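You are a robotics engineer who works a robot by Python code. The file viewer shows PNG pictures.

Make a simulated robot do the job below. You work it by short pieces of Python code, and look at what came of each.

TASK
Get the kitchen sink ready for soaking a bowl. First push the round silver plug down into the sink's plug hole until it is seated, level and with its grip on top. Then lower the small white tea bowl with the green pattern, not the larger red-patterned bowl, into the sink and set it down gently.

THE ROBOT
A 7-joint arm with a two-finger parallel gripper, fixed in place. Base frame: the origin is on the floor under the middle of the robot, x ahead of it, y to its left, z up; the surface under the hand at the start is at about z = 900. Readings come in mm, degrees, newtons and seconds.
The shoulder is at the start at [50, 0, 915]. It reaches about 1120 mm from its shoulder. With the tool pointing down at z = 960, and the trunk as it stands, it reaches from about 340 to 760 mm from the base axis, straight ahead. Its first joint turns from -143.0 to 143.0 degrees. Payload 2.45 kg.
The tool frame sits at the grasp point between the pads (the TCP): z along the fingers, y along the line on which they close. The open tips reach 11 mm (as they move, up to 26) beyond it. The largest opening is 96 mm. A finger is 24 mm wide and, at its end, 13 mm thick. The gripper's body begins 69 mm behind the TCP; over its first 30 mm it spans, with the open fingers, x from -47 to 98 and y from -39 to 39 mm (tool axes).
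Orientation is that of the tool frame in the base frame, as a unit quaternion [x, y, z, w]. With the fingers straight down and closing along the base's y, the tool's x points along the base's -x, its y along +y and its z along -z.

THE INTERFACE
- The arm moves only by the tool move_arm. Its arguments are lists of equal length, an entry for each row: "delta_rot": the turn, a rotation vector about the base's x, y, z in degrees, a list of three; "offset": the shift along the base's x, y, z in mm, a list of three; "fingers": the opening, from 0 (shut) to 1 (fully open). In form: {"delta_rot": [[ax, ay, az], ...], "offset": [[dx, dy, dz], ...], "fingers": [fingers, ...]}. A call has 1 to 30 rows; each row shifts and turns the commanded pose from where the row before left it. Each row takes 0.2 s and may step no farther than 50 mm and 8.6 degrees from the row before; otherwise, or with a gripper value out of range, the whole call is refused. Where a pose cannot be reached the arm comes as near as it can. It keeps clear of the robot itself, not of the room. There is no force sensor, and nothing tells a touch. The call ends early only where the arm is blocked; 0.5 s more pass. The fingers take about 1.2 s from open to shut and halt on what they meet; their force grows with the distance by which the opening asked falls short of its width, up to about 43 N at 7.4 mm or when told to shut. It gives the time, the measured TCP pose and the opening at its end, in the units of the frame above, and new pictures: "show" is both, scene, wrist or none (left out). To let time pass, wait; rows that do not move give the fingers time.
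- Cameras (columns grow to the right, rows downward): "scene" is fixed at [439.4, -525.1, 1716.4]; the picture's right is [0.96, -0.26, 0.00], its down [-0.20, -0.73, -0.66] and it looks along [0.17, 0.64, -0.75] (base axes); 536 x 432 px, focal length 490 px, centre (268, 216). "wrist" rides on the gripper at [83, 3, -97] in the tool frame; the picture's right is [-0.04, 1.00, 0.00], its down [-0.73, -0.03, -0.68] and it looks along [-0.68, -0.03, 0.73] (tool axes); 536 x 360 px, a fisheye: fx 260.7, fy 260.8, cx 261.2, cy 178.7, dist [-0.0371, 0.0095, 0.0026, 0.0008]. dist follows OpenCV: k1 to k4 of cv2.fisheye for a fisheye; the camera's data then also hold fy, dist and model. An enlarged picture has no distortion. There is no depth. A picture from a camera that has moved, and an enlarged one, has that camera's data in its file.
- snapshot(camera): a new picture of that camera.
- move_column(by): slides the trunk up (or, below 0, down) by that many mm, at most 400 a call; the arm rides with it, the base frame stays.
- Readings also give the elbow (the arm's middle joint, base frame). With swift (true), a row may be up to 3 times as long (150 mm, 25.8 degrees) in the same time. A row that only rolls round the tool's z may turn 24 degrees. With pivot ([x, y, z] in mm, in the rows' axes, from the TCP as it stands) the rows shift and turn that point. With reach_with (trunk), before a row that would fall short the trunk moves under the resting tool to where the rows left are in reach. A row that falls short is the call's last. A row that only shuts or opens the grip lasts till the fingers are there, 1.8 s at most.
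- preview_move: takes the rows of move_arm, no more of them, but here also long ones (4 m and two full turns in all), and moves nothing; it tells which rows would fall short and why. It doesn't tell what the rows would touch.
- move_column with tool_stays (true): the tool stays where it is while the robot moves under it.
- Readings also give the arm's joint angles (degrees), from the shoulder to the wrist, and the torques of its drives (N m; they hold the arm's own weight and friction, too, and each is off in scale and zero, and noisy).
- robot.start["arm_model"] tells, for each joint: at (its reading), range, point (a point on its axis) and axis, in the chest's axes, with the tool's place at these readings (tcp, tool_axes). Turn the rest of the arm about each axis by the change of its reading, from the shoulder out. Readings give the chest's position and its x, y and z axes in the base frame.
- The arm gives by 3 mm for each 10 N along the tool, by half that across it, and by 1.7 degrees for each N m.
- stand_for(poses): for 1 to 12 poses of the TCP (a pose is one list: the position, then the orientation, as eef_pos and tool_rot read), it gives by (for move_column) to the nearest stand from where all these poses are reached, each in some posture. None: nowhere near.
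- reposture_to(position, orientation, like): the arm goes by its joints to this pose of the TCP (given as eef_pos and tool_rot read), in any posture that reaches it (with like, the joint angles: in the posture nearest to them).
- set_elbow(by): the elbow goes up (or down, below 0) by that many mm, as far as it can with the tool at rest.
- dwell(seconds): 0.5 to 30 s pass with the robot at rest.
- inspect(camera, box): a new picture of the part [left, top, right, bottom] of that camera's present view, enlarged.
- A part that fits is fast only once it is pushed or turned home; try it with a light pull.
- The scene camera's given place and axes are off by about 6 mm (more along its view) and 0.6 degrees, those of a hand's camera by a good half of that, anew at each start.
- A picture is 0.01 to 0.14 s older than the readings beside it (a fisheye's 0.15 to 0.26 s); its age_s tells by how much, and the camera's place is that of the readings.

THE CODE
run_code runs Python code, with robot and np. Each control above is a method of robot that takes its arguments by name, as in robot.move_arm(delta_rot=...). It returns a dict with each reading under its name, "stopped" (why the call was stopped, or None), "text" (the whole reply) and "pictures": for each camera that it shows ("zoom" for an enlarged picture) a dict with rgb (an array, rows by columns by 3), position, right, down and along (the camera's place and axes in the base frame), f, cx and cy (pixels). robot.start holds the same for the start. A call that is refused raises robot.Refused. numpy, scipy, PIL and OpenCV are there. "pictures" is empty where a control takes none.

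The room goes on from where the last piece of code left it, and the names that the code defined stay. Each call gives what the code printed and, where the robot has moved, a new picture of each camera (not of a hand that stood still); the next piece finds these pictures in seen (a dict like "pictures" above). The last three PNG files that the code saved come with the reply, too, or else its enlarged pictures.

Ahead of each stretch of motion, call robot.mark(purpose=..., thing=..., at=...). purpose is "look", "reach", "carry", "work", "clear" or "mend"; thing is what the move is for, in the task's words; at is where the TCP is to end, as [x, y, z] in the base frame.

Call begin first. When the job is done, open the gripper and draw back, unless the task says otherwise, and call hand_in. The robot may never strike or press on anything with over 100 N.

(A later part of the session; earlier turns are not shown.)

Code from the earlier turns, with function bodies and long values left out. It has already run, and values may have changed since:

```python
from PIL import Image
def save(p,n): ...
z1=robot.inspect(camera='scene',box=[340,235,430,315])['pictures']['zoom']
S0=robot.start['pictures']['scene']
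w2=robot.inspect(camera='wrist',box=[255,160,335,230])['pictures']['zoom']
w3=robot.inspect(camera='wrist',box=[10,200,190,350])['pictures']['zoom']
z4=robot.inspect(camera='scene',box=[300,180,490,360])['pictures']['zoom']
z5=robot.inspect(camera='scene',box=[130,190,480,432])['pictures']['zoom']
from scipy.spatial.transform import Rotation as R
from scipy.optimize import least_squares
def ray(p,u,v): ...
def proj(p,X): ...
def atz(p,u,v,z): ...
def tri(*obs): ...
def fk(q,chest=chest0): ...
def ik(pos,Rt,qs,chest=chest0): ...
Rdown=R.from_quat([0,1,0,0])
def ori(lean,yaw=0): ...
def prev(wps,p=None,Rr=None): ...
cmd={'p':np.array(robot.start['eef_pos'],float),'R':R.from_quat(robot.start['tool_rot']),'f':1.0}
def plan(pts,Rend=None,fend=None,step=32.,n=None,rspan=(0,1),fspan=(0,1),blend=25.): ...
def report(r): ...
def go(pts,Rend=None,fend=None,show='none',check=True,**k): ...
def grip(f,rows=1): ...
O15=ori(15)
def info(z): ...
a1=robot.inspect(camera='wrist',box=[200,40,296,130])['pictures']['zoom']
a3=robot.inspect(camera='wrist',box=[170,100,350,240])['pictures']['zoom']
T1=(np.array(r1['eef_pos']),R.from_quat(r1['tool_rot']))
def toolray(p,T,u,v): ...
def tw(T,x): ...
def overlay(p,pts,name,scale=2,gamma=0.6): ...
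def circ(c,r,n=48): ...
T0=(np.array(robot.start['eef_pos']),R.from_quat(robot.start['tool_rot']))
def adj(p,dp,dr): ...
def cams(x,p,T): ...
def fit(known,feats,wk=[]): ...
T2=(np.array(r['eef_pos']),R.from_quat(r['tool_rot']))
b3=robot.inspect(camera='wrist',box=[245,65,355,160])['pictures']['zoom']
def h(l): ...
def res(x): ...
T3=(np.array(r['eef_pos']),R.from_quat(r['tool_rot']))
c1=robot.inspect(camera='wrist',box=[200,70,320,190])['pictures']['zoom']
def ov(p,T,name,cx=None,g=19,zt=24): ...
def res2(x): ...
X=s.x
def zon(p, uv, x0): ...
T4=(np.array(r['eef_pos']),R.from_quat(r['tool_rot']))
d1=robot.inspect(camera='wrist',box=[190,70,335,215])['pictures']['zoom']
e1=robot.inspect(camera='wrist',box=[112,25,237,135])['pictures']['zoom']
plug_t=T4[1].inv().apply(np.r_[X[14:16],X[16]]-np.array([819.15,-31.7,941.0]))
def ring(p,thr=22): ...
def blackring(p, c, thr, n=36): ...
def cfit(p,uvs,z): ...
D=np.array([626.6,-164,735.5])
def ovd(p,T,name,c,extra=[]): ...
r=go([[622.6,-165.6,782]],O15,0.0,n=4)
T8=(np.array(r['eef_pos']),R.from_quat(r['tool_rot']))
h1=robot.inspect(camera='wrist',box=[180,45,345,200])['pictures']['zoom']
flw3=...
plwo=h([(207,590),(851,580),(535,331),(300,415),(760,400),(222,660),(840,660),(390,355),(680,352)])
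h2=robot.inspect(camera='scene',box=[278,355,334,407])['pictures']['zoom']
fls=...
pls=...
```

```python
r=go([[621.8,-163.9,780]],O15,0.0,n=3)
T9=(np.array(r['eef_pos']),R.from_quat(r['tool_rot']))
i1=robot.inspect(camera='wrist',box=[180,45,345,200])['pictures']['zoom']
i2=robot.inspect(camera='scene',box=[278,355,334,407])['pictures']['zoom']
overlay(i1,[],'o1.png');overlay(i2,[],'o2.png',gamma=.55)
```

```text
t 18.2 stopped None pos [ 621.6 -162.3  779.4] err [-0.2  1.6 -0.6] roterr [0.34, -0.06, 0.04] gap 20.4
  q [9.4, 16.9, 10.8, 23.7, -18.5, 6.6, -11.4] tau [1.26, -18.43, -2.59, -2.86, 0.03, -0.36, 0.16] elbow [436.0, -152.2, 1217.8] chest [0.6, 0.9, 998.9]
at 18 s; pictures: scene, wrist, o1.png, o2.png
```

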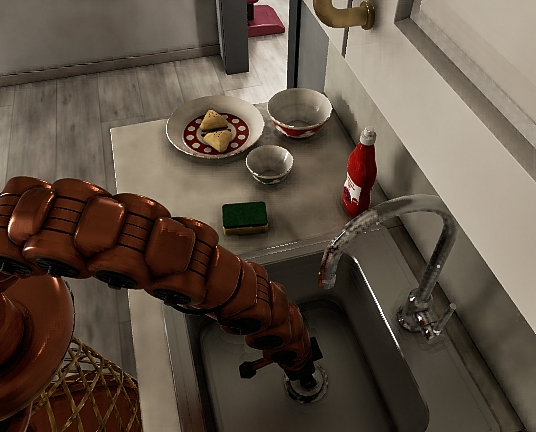

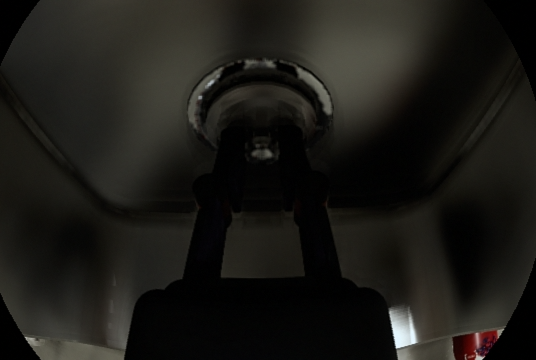

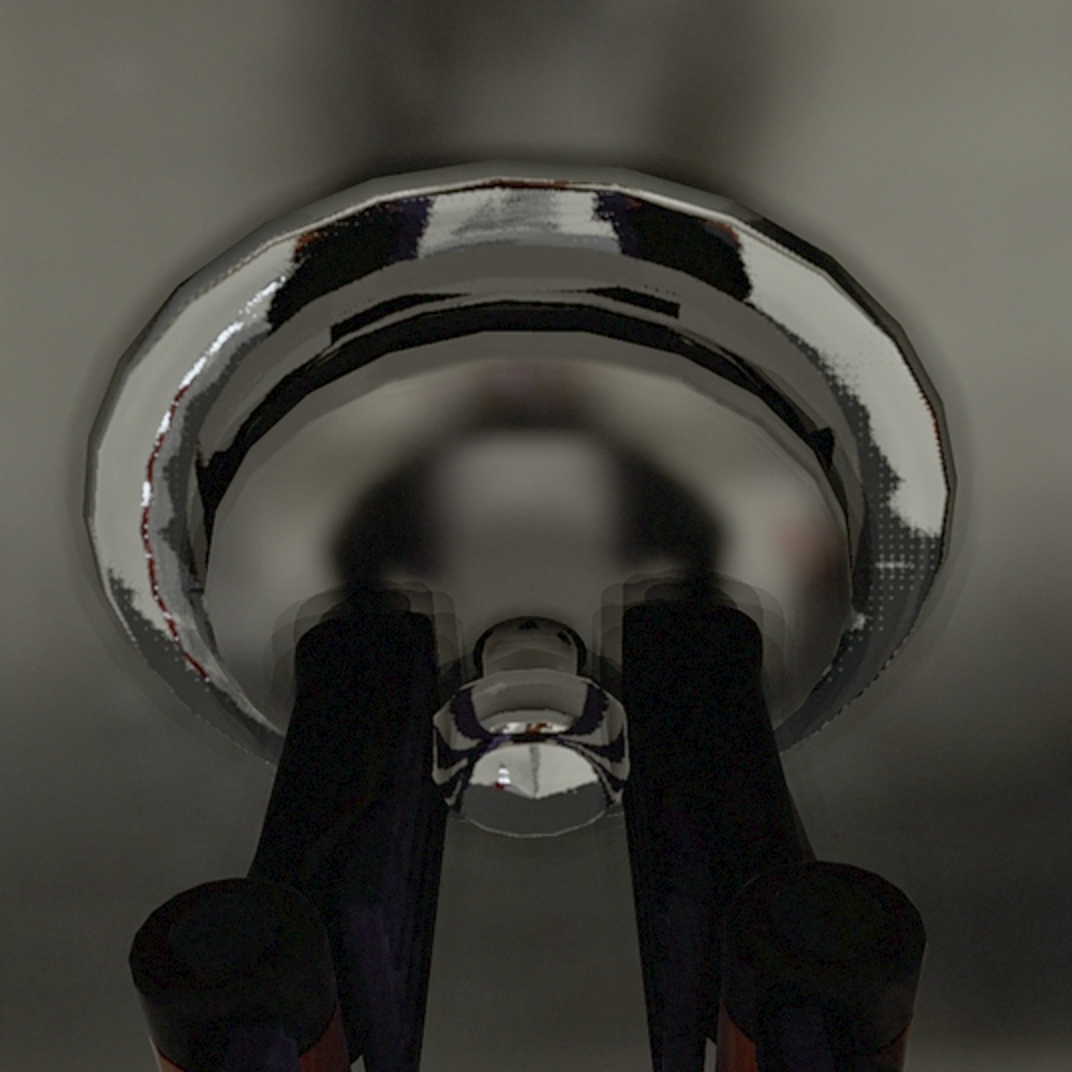

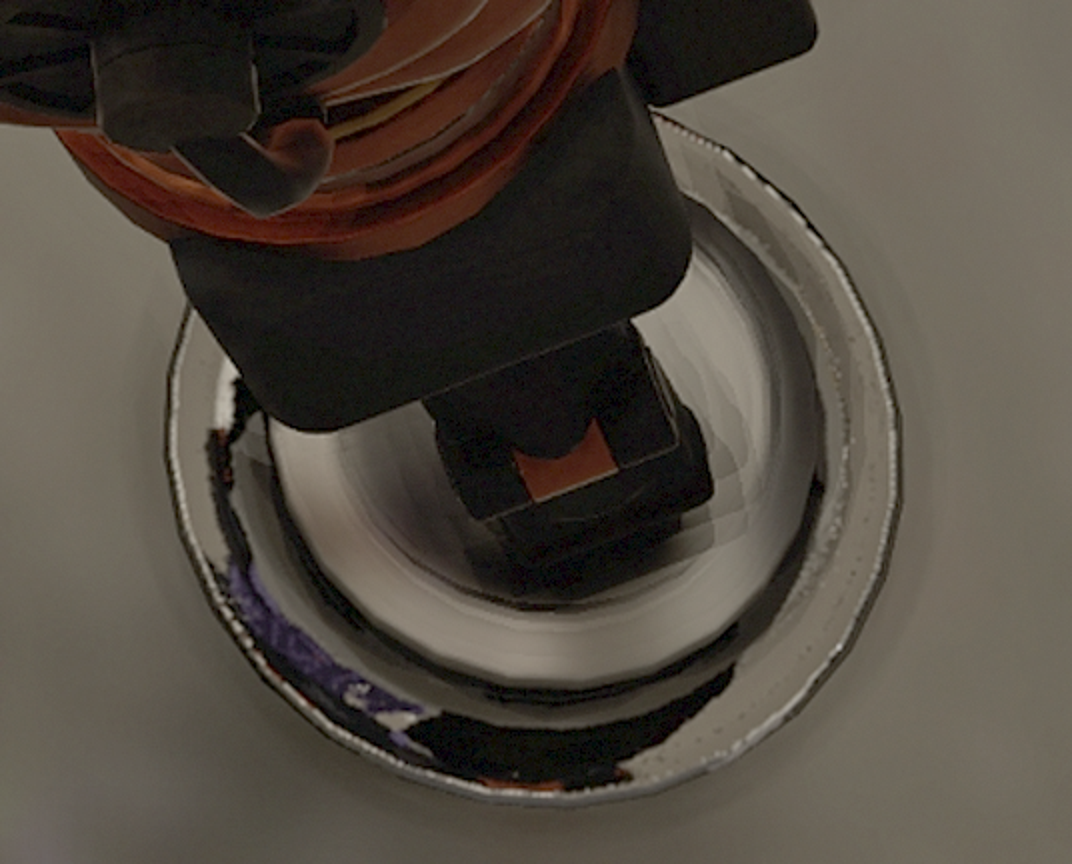

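```python
r=go([[621.8,-164.3,769.5]],O15,0.0,n=5)
T10=(np.array(r['eef_pos']),R.from_quat(r['tool_rot']))
j1=robot.inspect(camera='wrist',box=[180,45,345,200])['pictures']['zoom']
j2=robot.inspect(camera='scene',box=[278,355,334,407])['pictures']['zoom']
overlay(j1,[],'o1.png');overlay(j2,[],'o2.png',gamma=.55)
```

```text
t 19.3 stopped None pos [ 621.3 -163.8  778. ] err [-0.5  0.5  8.5] roterr [0.33, -0.4, 0.16] gap 20.4
  q [9.6, 17.0, 10.8, 23.8, -18.5, 6.3, -11.4] tau [1.71, 14.61, -0.64, 14.84, -0.17, 3.53, 0.2] elbow [436.8, -152.1, 1218.4] chest [-1.2, 0.7, 1000.6]
at 19 s; pictures: scene, wrist, o1.png, o2.png
```

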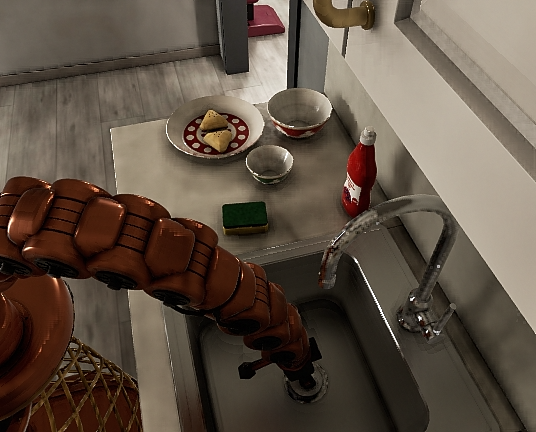

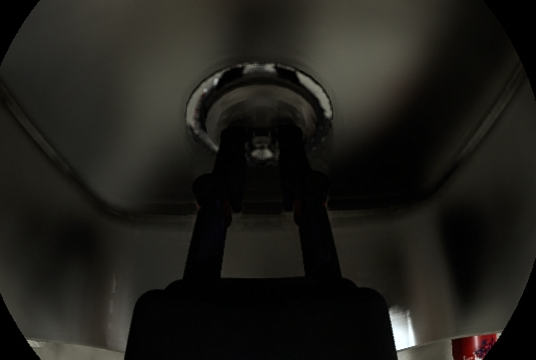

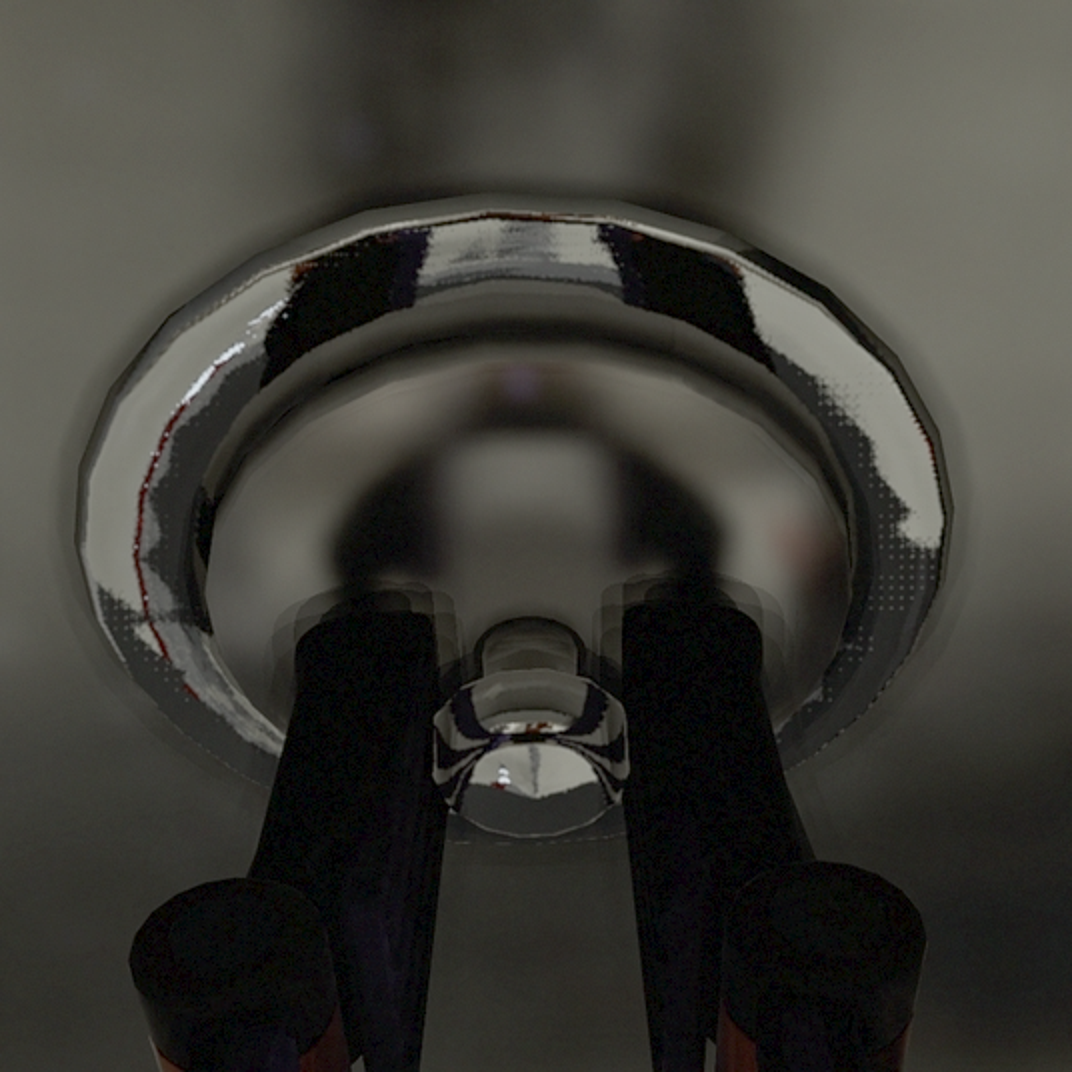

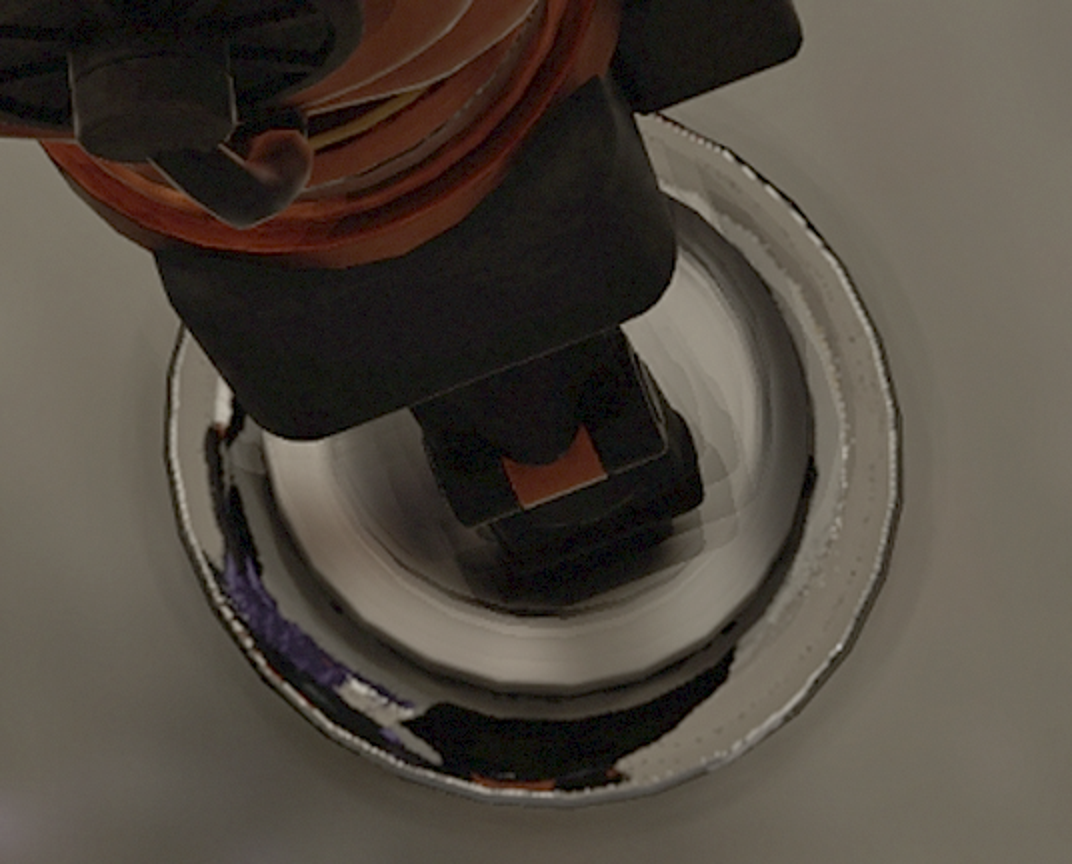

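```python
def line2d(obs):
    A=np.zeros((2,2));b=np.zeros(2);rs=[]
    for p,T,uv in obs:
        o,d=ray(cams(X,p,T),*h([uv])[0]);o=o[[0,2]];d=d[[0,2]]/np.linalg.norm(d[[0,2]]);M=np.eye(2)-np.outer(d,d);A+=M;b+=M@o;rs.append((o,d))
    x=np.linalg.solve(A,b);return x,[round(float((x-o)[0]*d[1]-(x-o)[1]*d[0]),2) for o,d in rs]
print('deck back step',line2d([(a1,T1,(550,968)),(b3,T2,(500,821)),(c1,T3,(560,641)),(d1,T4,(530,668))]))
print('rim back edge',line2d([(b3,T2,(500,927)),(c1,T3,(560,753)),(d1,T4,(530,758)),(a3,T1,(470,310))]))
print('counter/wall',line2d([(c1,T3,(560,950)),(d1,T4,(530,910)),(a3,T1,(470,442))]))
print('plug near lower edge',line2d([(b3,T2,(540,228)),(c1,T3,(560,0)),(d1,T4,(530,122))]))
def crop(p,box,name,sc=4,g=.55):
    im=(255*np.clip(p['rgb']/200.,0,1)**g).astype(np.uint8)[box[1]:box[3],box[0]:box[2]]
    Image.fromarray(im).resize((im.shape[1]*sc,im.shape[0]*sc),Image.BICUBIC).save(name)
crop(d1,(50,20,320,230),'o1.png');crop(h1,(100,60,370,260),'o2.png');crop(e1,(90,120,500,480),'o3.png',sc=3)
```

```text
deck back step (array([862.9, 895.6]), [-0.21, 0.13, 0.31, -0.23])
rim back edge (array([864.8, 907.1]), [0.69, 0.99, -0.96, -0.73])
counter/wall (array([918.5, 895. ]), [0.63, -0.37, -0.26])
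plug near lower edge (array([807.1, 877.8]), [0.22, -0.06, -0.17])
at 19 s; pictures: o1.png, o2.png, o3.png
```

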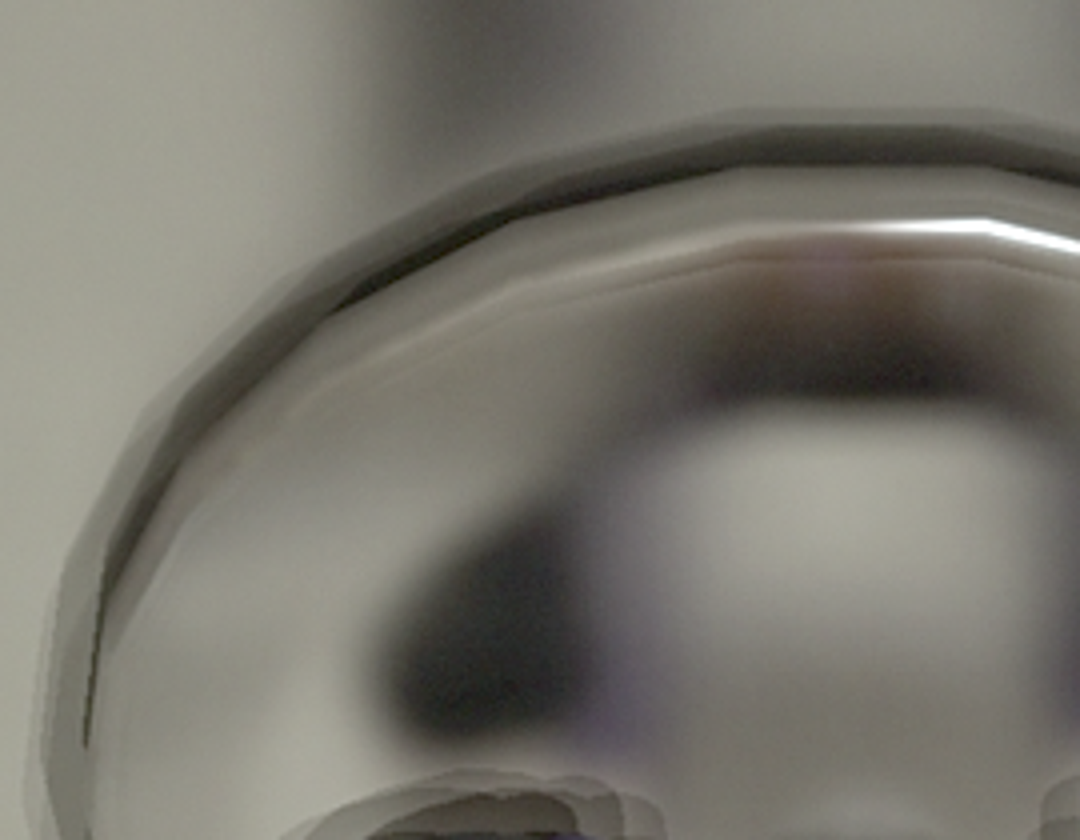

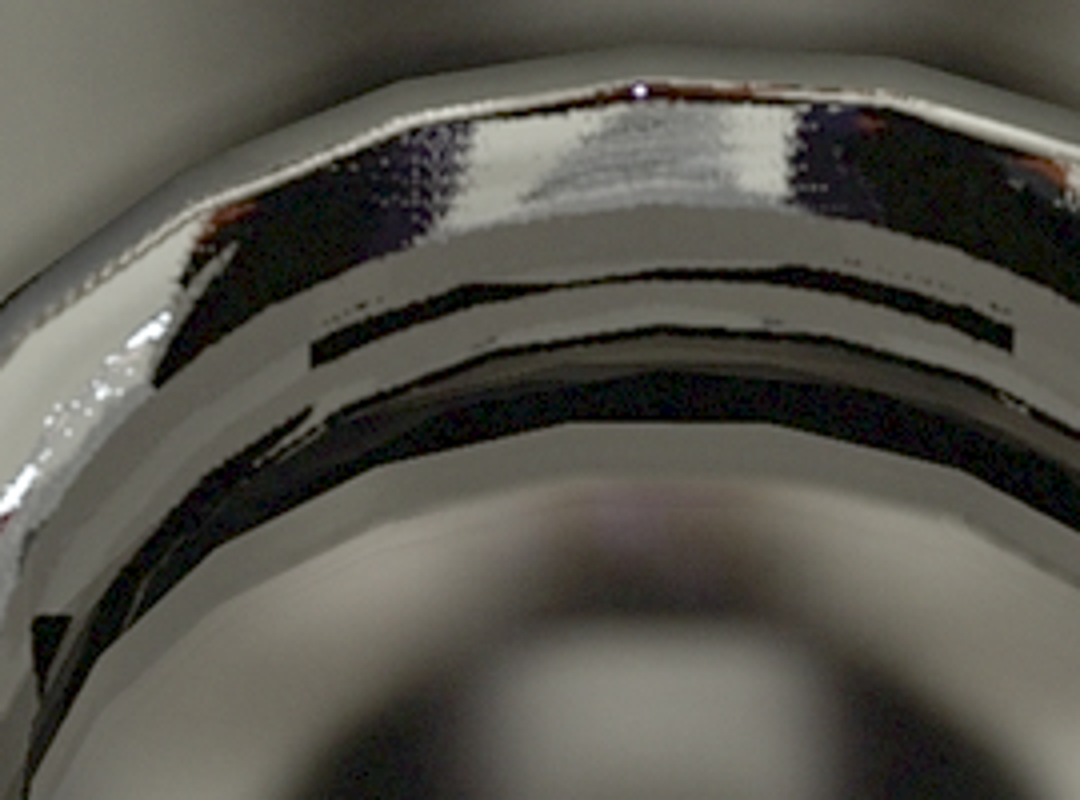

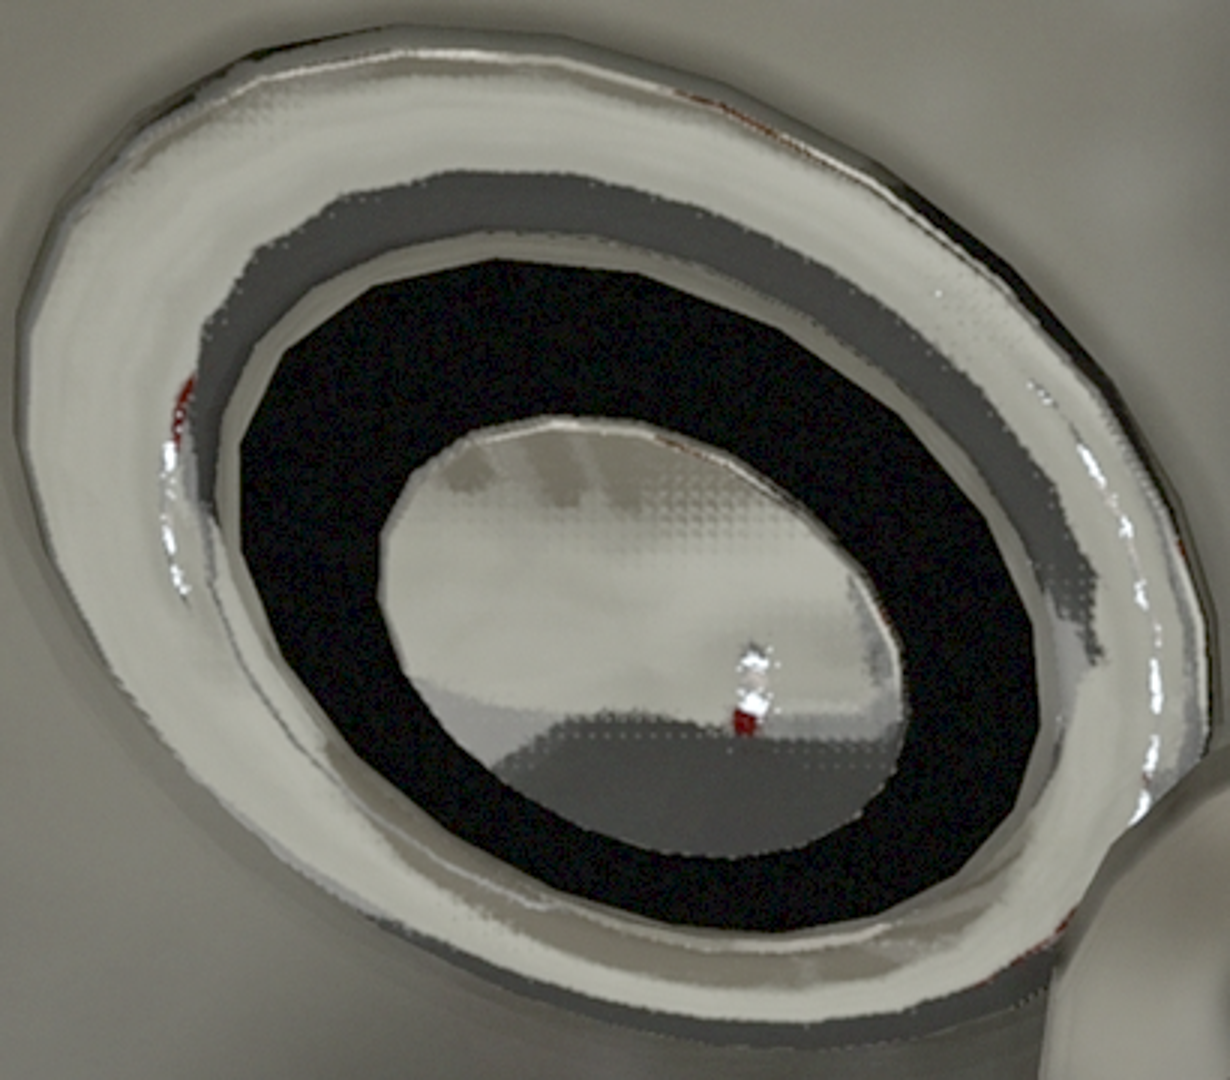

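```python
r=go([[622.0,-164.7,781]],O15,0.0,n=4)
T11=(np.array(r['eef_pos']),R.from_quat(r['tool_rot']))
k1=robot.inspect(camera='wrist',box=[180,45,345,200])['pictures']['zoom']
k2=robot.inspect(camera='scene',box=[278,355,334,407])['pictures']['zoom']
overlay(k1,[],'o1.png');overlay(k2,[],'o2.png',gamma=.55)
```

```text
t 20.5 stopped None pos [ 622.  -165.2  781.3] err [ 0.  -0.5  0.3] roterr [0.33, -0.17, 0.16] gap 20.4
  q [9.4, 16.9, 10.9, 23.7, -18.5, 6.7, -11.5] tau [0.75, -17.61, -2.37, -2.87, -0.05, -0.46, 0.01] elbow [433.3, -154.2, 1220.9] chest [0.6, -0.1, 1000.5]
at 21 s; pictures: scene, wrist, o1.png, o2.png
```

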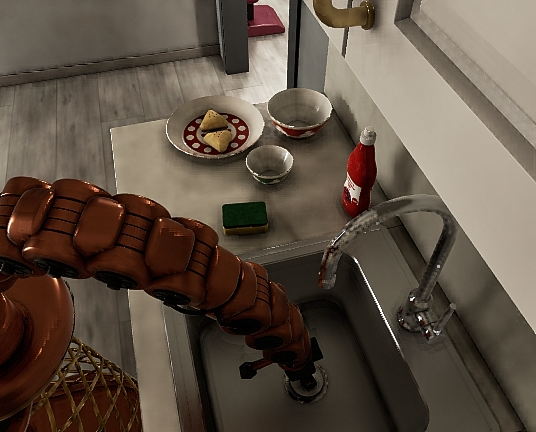

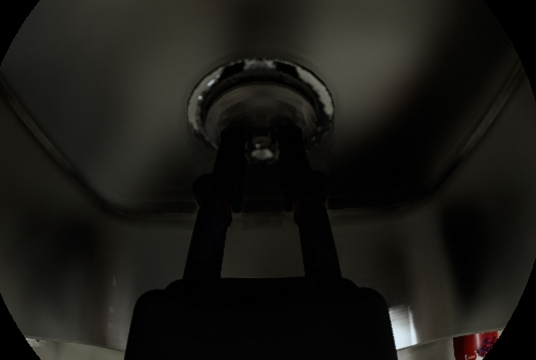

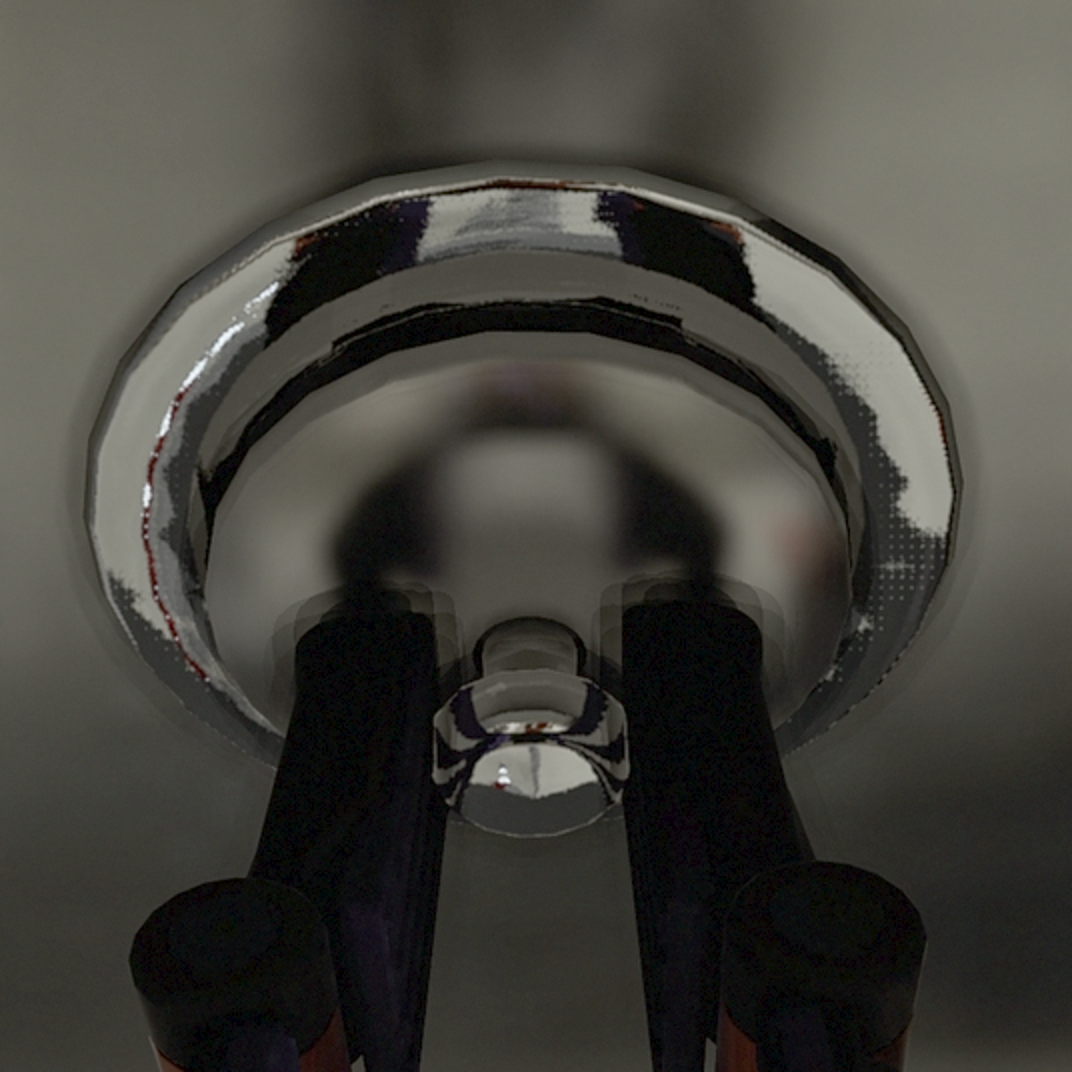

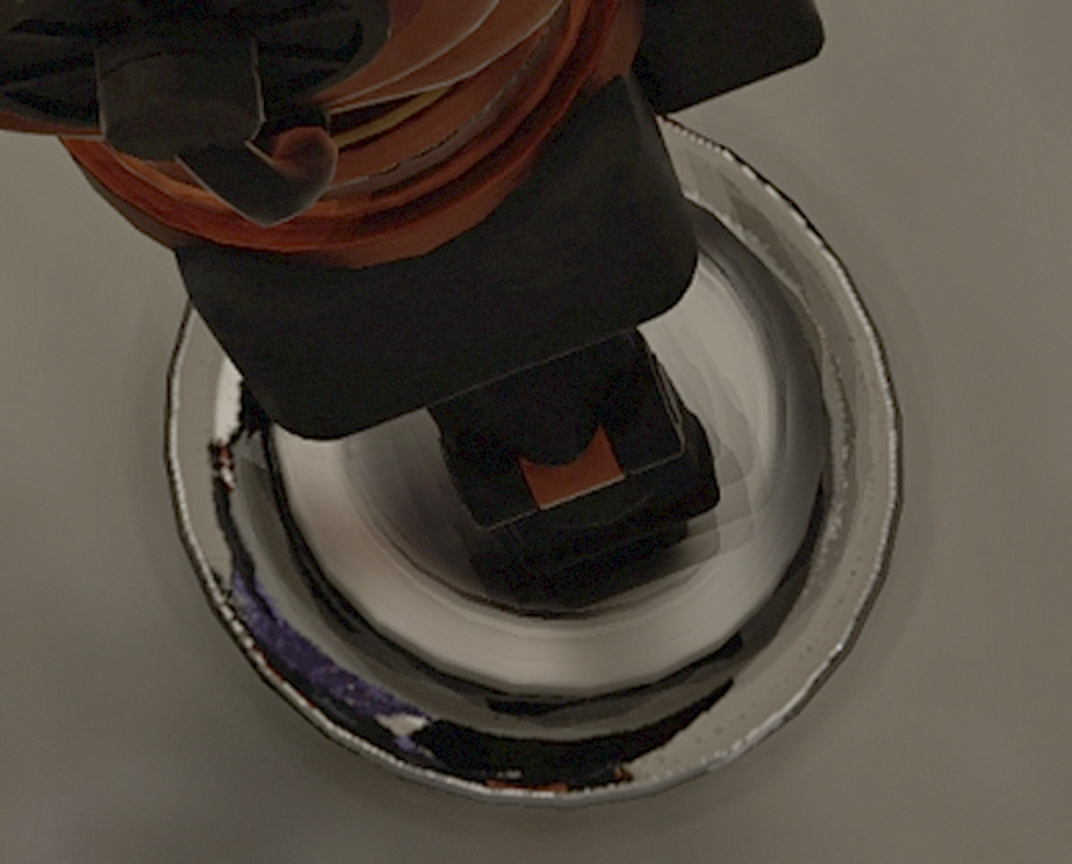

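```python
r=go([[621.4,-165.0,770]],O15,0.0,n=5)
T12=(np.array(r['eef_pos']),R.from_quat(r['tool_rot']))
l1=robot.inspect(camera='wrist',box=[180,45,345,200])['pictures']['zoom']
l2=robot.inspect(camera='scene',box=[278,355,334,407])['pictures']['zoom']
overlay(l1,[],'o1.png');overlay(l2,[],'o2.png',gamma=.55)
```

```text
t 21.7 stopped None pos [ 622.4 -165.4  777.9] err [ 1.  -0.4  7.9] roterr [0.31, -0.63, 0.27] gap 20.4
  q [9.6, 17.0, 10.9, 23.8, -18.6, 6.2, -11.8] tau [3.32, 23.22, 0.59, 24.0, -0.42, 9.74, 0.13] elbow [434.2, -156.0, 1217.6] chest [0.1, 0.3, 1000.8]
at 22 s; pictures: scene, wrist, o1.png, o2.png
```

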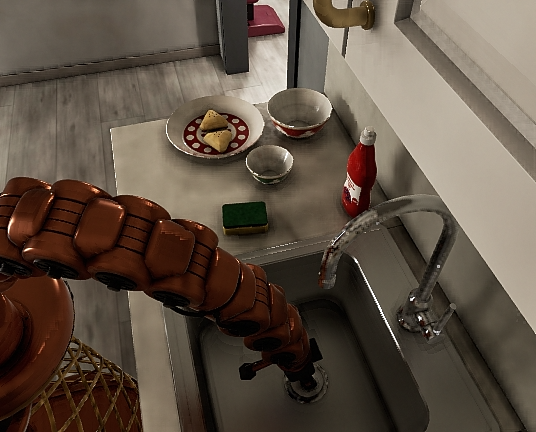

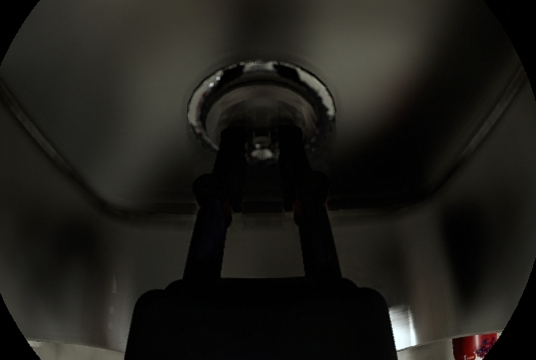

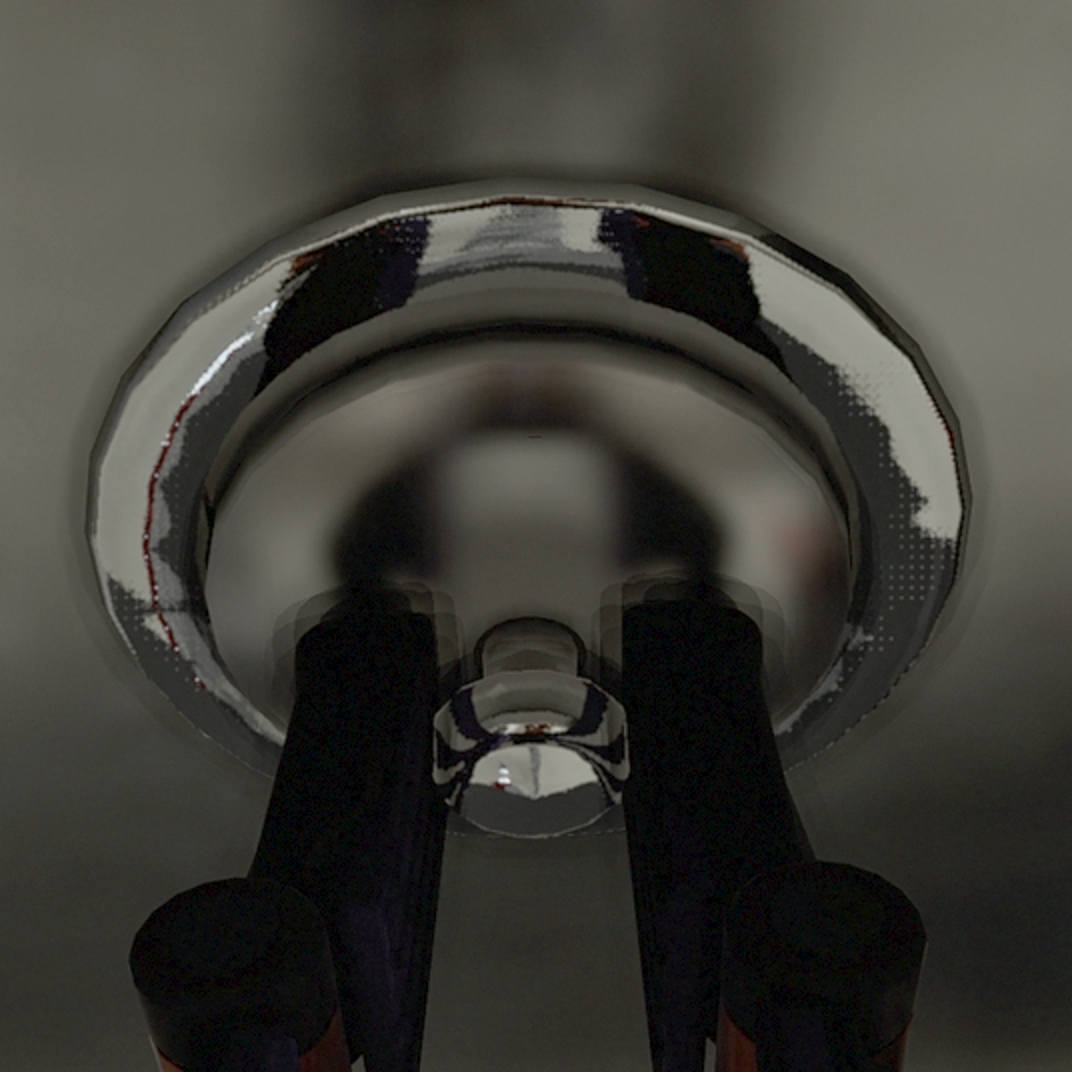

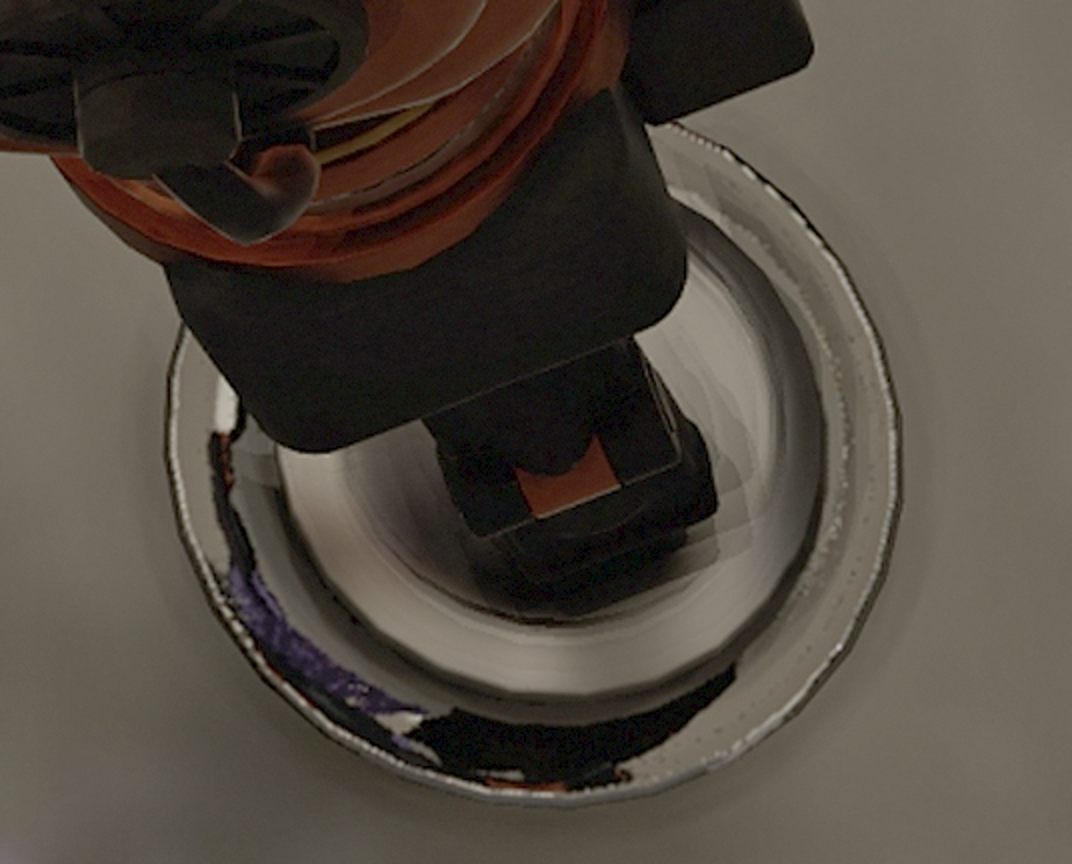

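```python
print('deck step',line2d([(z1,None,(640,222)),(z1,None,(800,512)),(a1,T1,(550,968)),(b3,T2,(500,821)),(c1,T3,(560,641)),(d1,T4,(530,668))]))
print('rim back',line2d([(z1,None,(700,172)),(z1,None,(860,455)),(b3,T2,(500,927)),(c1,T3,(560,753)),(d1,T4,(530,758)),(a3,T1,(470,310))]))
print('lip foot',line2d([(z1,None,(330,455)),(a1,T1,(550,222)),(b3,T2,(500,69))]))
crop(z1,(230,0,536,330),'o1.png',sc=3,g=.8)
```

```text
deck step (array([858.8, 899.2]), [-0.02, -0.14, 0.24, 0.14, 0.36, -0.58])
rim back (array([874.8, 899.2]), [0.28, 0.17, 0.67, 0.95, -0.07, -1.96])
lip foot (array([781.6, 896. ]), [0.0, -0.0, 0.0])
at 22 s; pictures: o1.png
```

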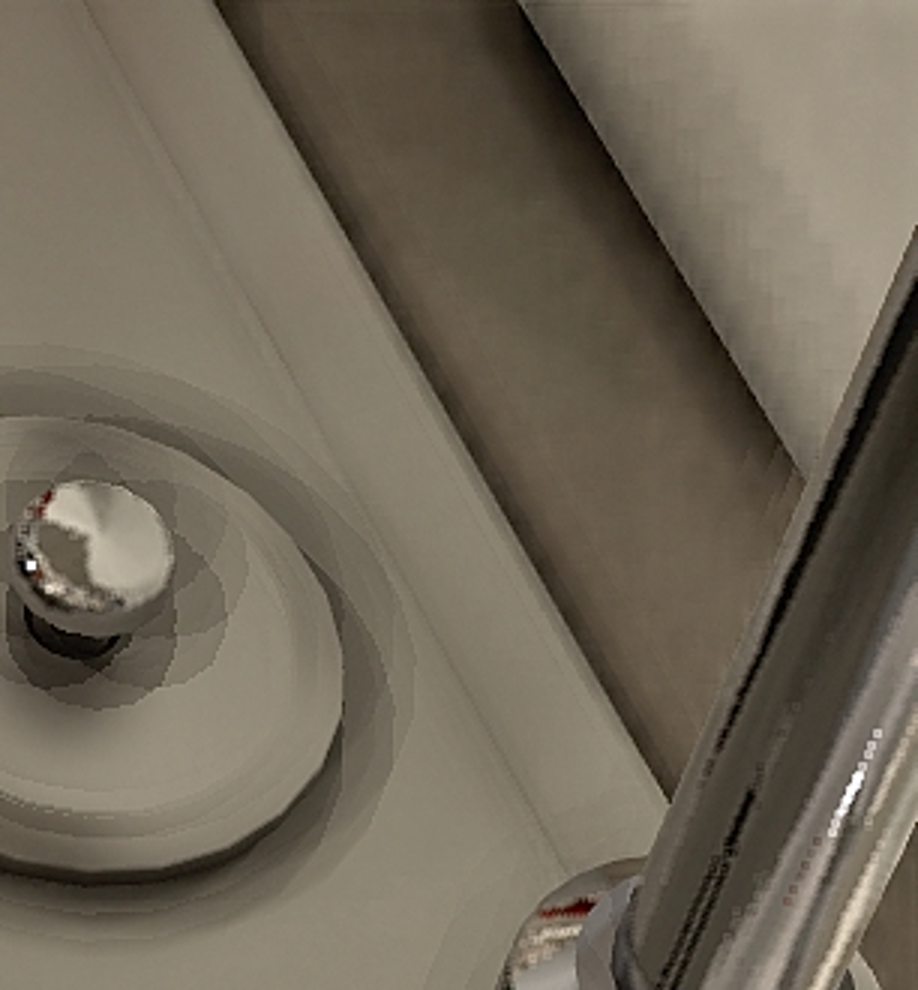

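```python
m1=robot.inspect(camera='scene',box=[236,135,304,195])['pictures']['zoom']
overlay(m1,[],'o1.png',gamma=.7);overlay(w2,[],'o2.png',gamma=.8)
Sc=cams(X,z5,None)
for n,uv in dict(fl_left=(112,285),fl_top1=(130,268),fl_top2=(295,232),fl_right=(330,255),fl_r2=(390,400),fl_l2=(130,420)).items(): print(n,atz(Sc,*uv,737))
for n,uv in dict(l=(84,232),t1=(105,203),t2=(300,157),r=(352,175),r2=(455,410),l2=(110,430)).items(): print(n,atz(Sc,*uv,899))
Sc0=cams(X,S0,None)
print('plate',[atz(Sc0,*uv,930) for uv in [(166,130),(215,159),(263,128),(245,153)]])
print('red',[atz(Sc0,*uv,970) for uv in [(267,108),(300,127),(332,108)]])
print('spout',tri((cams(X,z4,None),104,252),(cams(X,w3,T0),243,80)))
```

```text
fl_left [442.3  -6.  737. ]
fl_top1 [472.5  13.7 737. ]
fl_top2 [724.3   6.3 737. ]
fl_right [760.8 -44.3 737. ]
fl_r2 [ 757.9 -261.9  737. ]
fl_l2 [ 429.7 -196.5  737. ]
l [421.8 -11.1 899. ]
t1 [455.   24.6 899. ]
t2 [724.2  26.9 899. ]
r [780.9 -19.9 899. ]
r2 [ 768.4 -334.5  899. ]
l2 [ 409.5 -255.9  899. ]
plate [array([456.8, 475.6, 930. ]), array([554.3, 336.8, 930. ]), array([694.5, 418. , 930. ]), array([628.1, 338.4, 930. ])]
red [array([712.1, 443.3, 970. ]), array([768.7, 349.8, 970. ]), array([869.3, 399.8, 970. ])]
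spout (array([ 635.4, -167.4, 1101.1]), [0.3, 0.3])
at 22 s; pictures: o1.png, o2.png
```

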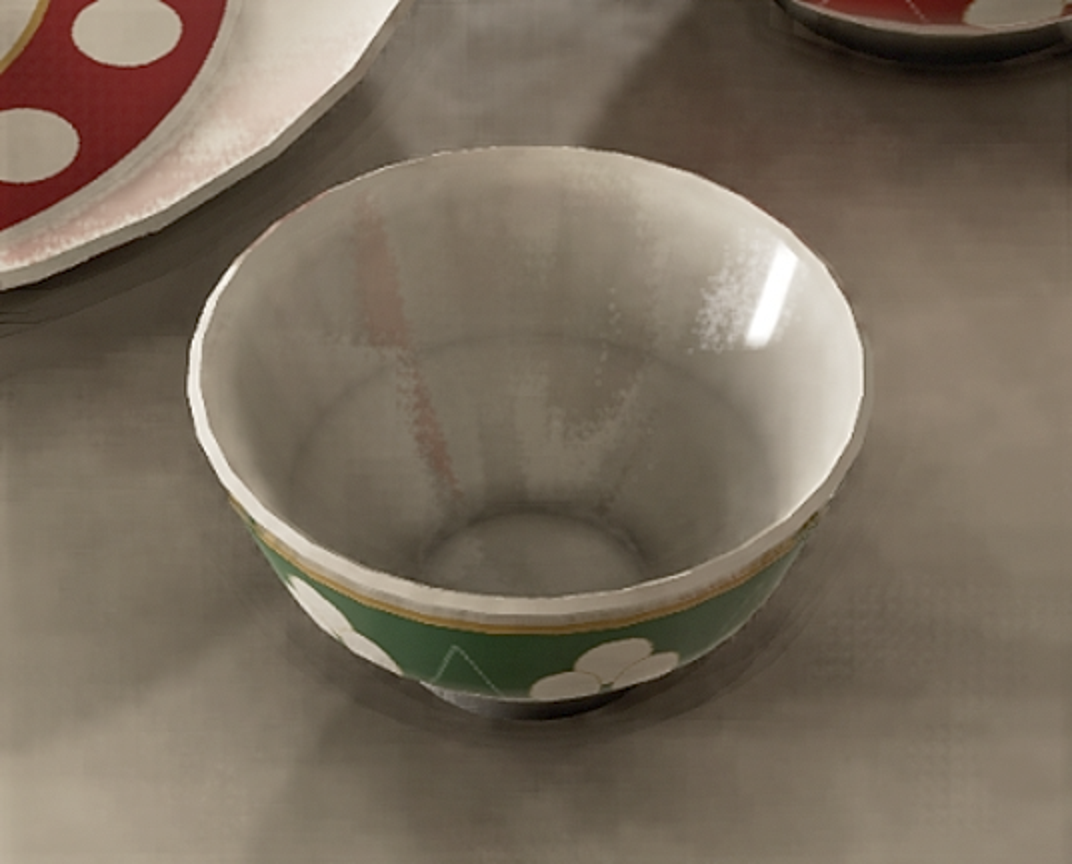

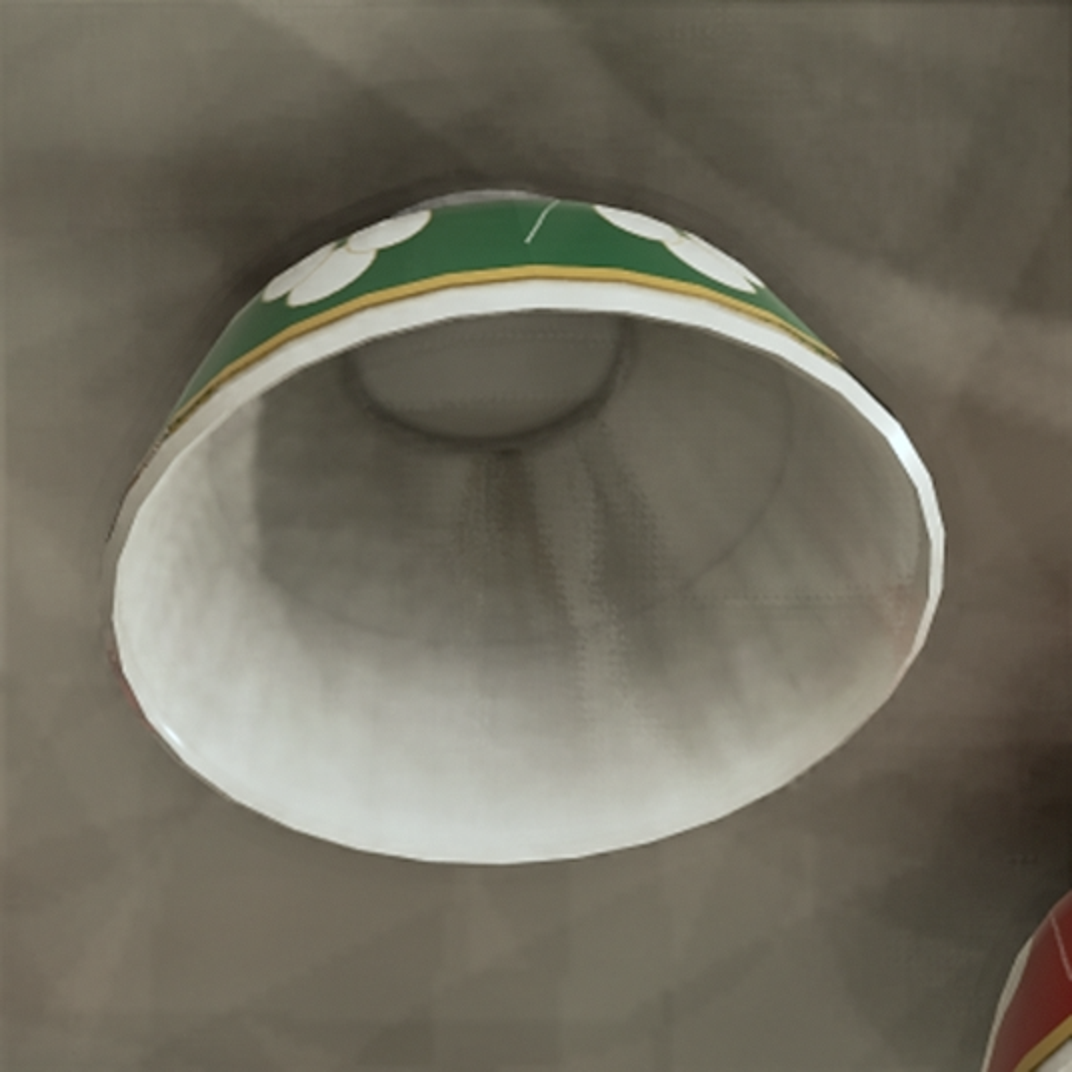

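```python
cm=cams(X,m1,None);cw=cams(X,w2,T0)
rs=h([(188,375),(873,385),(535,146),(545,604),(300,205),(780,220),(260,510),(790,525),(400,583),(680,582)])
rw=h([(103,600),(944,550),(500,864),(540,303),(220,795),(800,778),(300,352),(780,350),(900,428),(160,460)])
for z in (944,948,952,956): print(z,cfit(cm,rs,z),cfit(cw,rw,z))
# other circles on the bowl: solve (r,z) for a given axis
def rz(obs,c,x0):
    s=least_squares(lambda x:np.concatenate([[np.linalg.norm(atz(p,u,v,x[1])[:2]-c)-x[0] for u,v in h(uvs)] for p,uvs in obs]),x0);return s.x,np.round(np.std(s.fun),2)
def both(z): 
    a=cfit(cm,rs,z)[0];b=cfit(cw,rw,z)[0];return (np.array(a)+np.array(b))/2
Bc=both(950);print(Bc)
print('inner mid ring',rz([(cm,[(290,470),(360,375),(520,332),(690,362),(770,440)]),(cw,[(210,450),(270,590),(440,648),(690,585),(792,430)])],Bc[:2],[40,920]))
print('inner bottom',rz([(cm,[(420,565),(460,525),(535,510),(610,525),(648,565)]),(cw,[(350,370),(385,420),(480,443),(580,412),(628,340)])],Bc[:2],[20,905]))
print('gold',rz([(cm,[(232,500),(350,595),(540,630),(700,600),(815,520)]),(cw,[(175,425),(330,315),(550,271),(720,296),(835,358)])],Bc[:2],[50,944]))
print('foot',rz([(cm,[(430,690),(470,712),(540,720),(600,708)]),(cw,[(400,210),(450,194),(500,189),(550,196)])],Bc[:2],[22,898]))
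```

```text
944 ([673.97, 282.5, 54.65], 0.44, 10) ([684.22, 273.07, 56.48], 0.55, 10)
948 ([672.78, 278.31, 54.37], 0.44, 10) ([679.82, 272.46, 55.75], 0.54, 10)
952 ([671.59, 274.12, 54.09], 0.43, 10) ([675.41, 271.84, 55.01], 0.53, 10)
956 ([670.39, 269.93, 53.81], 0.43, 10) ([671.01, 271.23, 54.27], 0.53, 10)
[674.9 274.2  54.8]
inner mid ring (array([ 41.2, 922.5]), np.float64(2.07))
inner bottom (array([ 20.8, 900.5]), np.float64(1.79))
gold (array([ 53.7, 945.7]), np.float64(1.87))
foot (array([ 28.3, 900.3]), np.float64(1.2))
at 22 s; pictures: none, as the robot has not moved
```

```python
Bc=np.array([671,271.])
print('inner mid ring',rz([(cm,[(290,470),(360,375),(520,332),(690,362),(770,440)]),(cw,[(210,450),(270,590),(440,648),(690,585),(792,430)])],Bc[:2],[40,920]))
print('inner bottom',rz([(cm,[(420,565),(460,525),(535,510),(610,525),(648,565)]),(cw,[(350,370),(385,420),(480,443),(580,412),(628,340)])],Bc[:2],[20,905]))
print('gold',rz([(cm,[(232,500),(350,595),(540,630),(700,600),(815,520)]),(cw,[(175,425),(330,315),(550,271),(720,296),(835,358)])],Bc[:2],[50,944]))
# silhouette: for each ray, radius from the axis at each height; the profile is the lower envelope
sil=[(cm,uv) for uv in [(250,535),(270,570),(300,605),(340,643),(400,676),(470,695),(540,701),(620,690),(690,660),(750,615),(790,570),(812,535)]]+[(cw,uv) for uv in [(180,400),(215,345),(260,295),(330,245),(400,215),(480,200),(560,198),(640,212),(700,240),(760,283),(810,330)]]
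for z in range(950,903,-5):
    print(z,[round(min(np.linalg.norm(atz(p,*h([uv])[0],z)[:2]-Bc) for p,uv in sil if p is pp),1) for pp in (cm,cw)])
def oriB(lean,yaw=90): return R.from_euler('y',-lean,degrees=True)*R.from_euler('z',yaw,degrees=True)*Rdown
OB=oriB(20);print(OB.as_matrix())
print(prev([([622,-165,778],O15),([612,-150,815],O15),([595,-80,880],O15),([585,0,1000],oriB(17,25)),([585,200,1030],oriB(19,80)),([600,271,1000],OB),([616,271,955],OB),([610,271,1010],OB),([585,-60,1010],OB),([580,-62,795],OB)],cmd['p'],cmd['R']))
```

```text
inner mid ring (array([ 39.9, 927.7]), np.float64(0.72))
inner bottom (array([ 19.9, 905.6]), np.float64(0.6))
gold (array([ 52.4, 948.4]), np.float64(0.69))
950 [np.float64(54.8), np.float64(54.0)]
945 [np.float64(52.1), np.float64(51.4)]
940 [np.float64(49.8), np.float64(49.1)]
935 [np.float64(47.9), np.float64(47.0)]
930 [np.float64(46.0), np.float64(45.0)]
925 [np.float64(43.2), np.float64(42.5)]
920 [np.float64(39.8), np.float64(38.8)]
915 [np.float64(35.2), np.float64(34.4)]
910 [np.float64(30.3), np.float64(30.1)]
905 [np.float64(25.3), np.float64(25.7)]
[[-0.  -0.9  0.3]
 [-1.   0.   0. ]
 [-0.  -0.3 -0.9]]
every row is in reach
at 22 s; pictures: scene, wrist
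```

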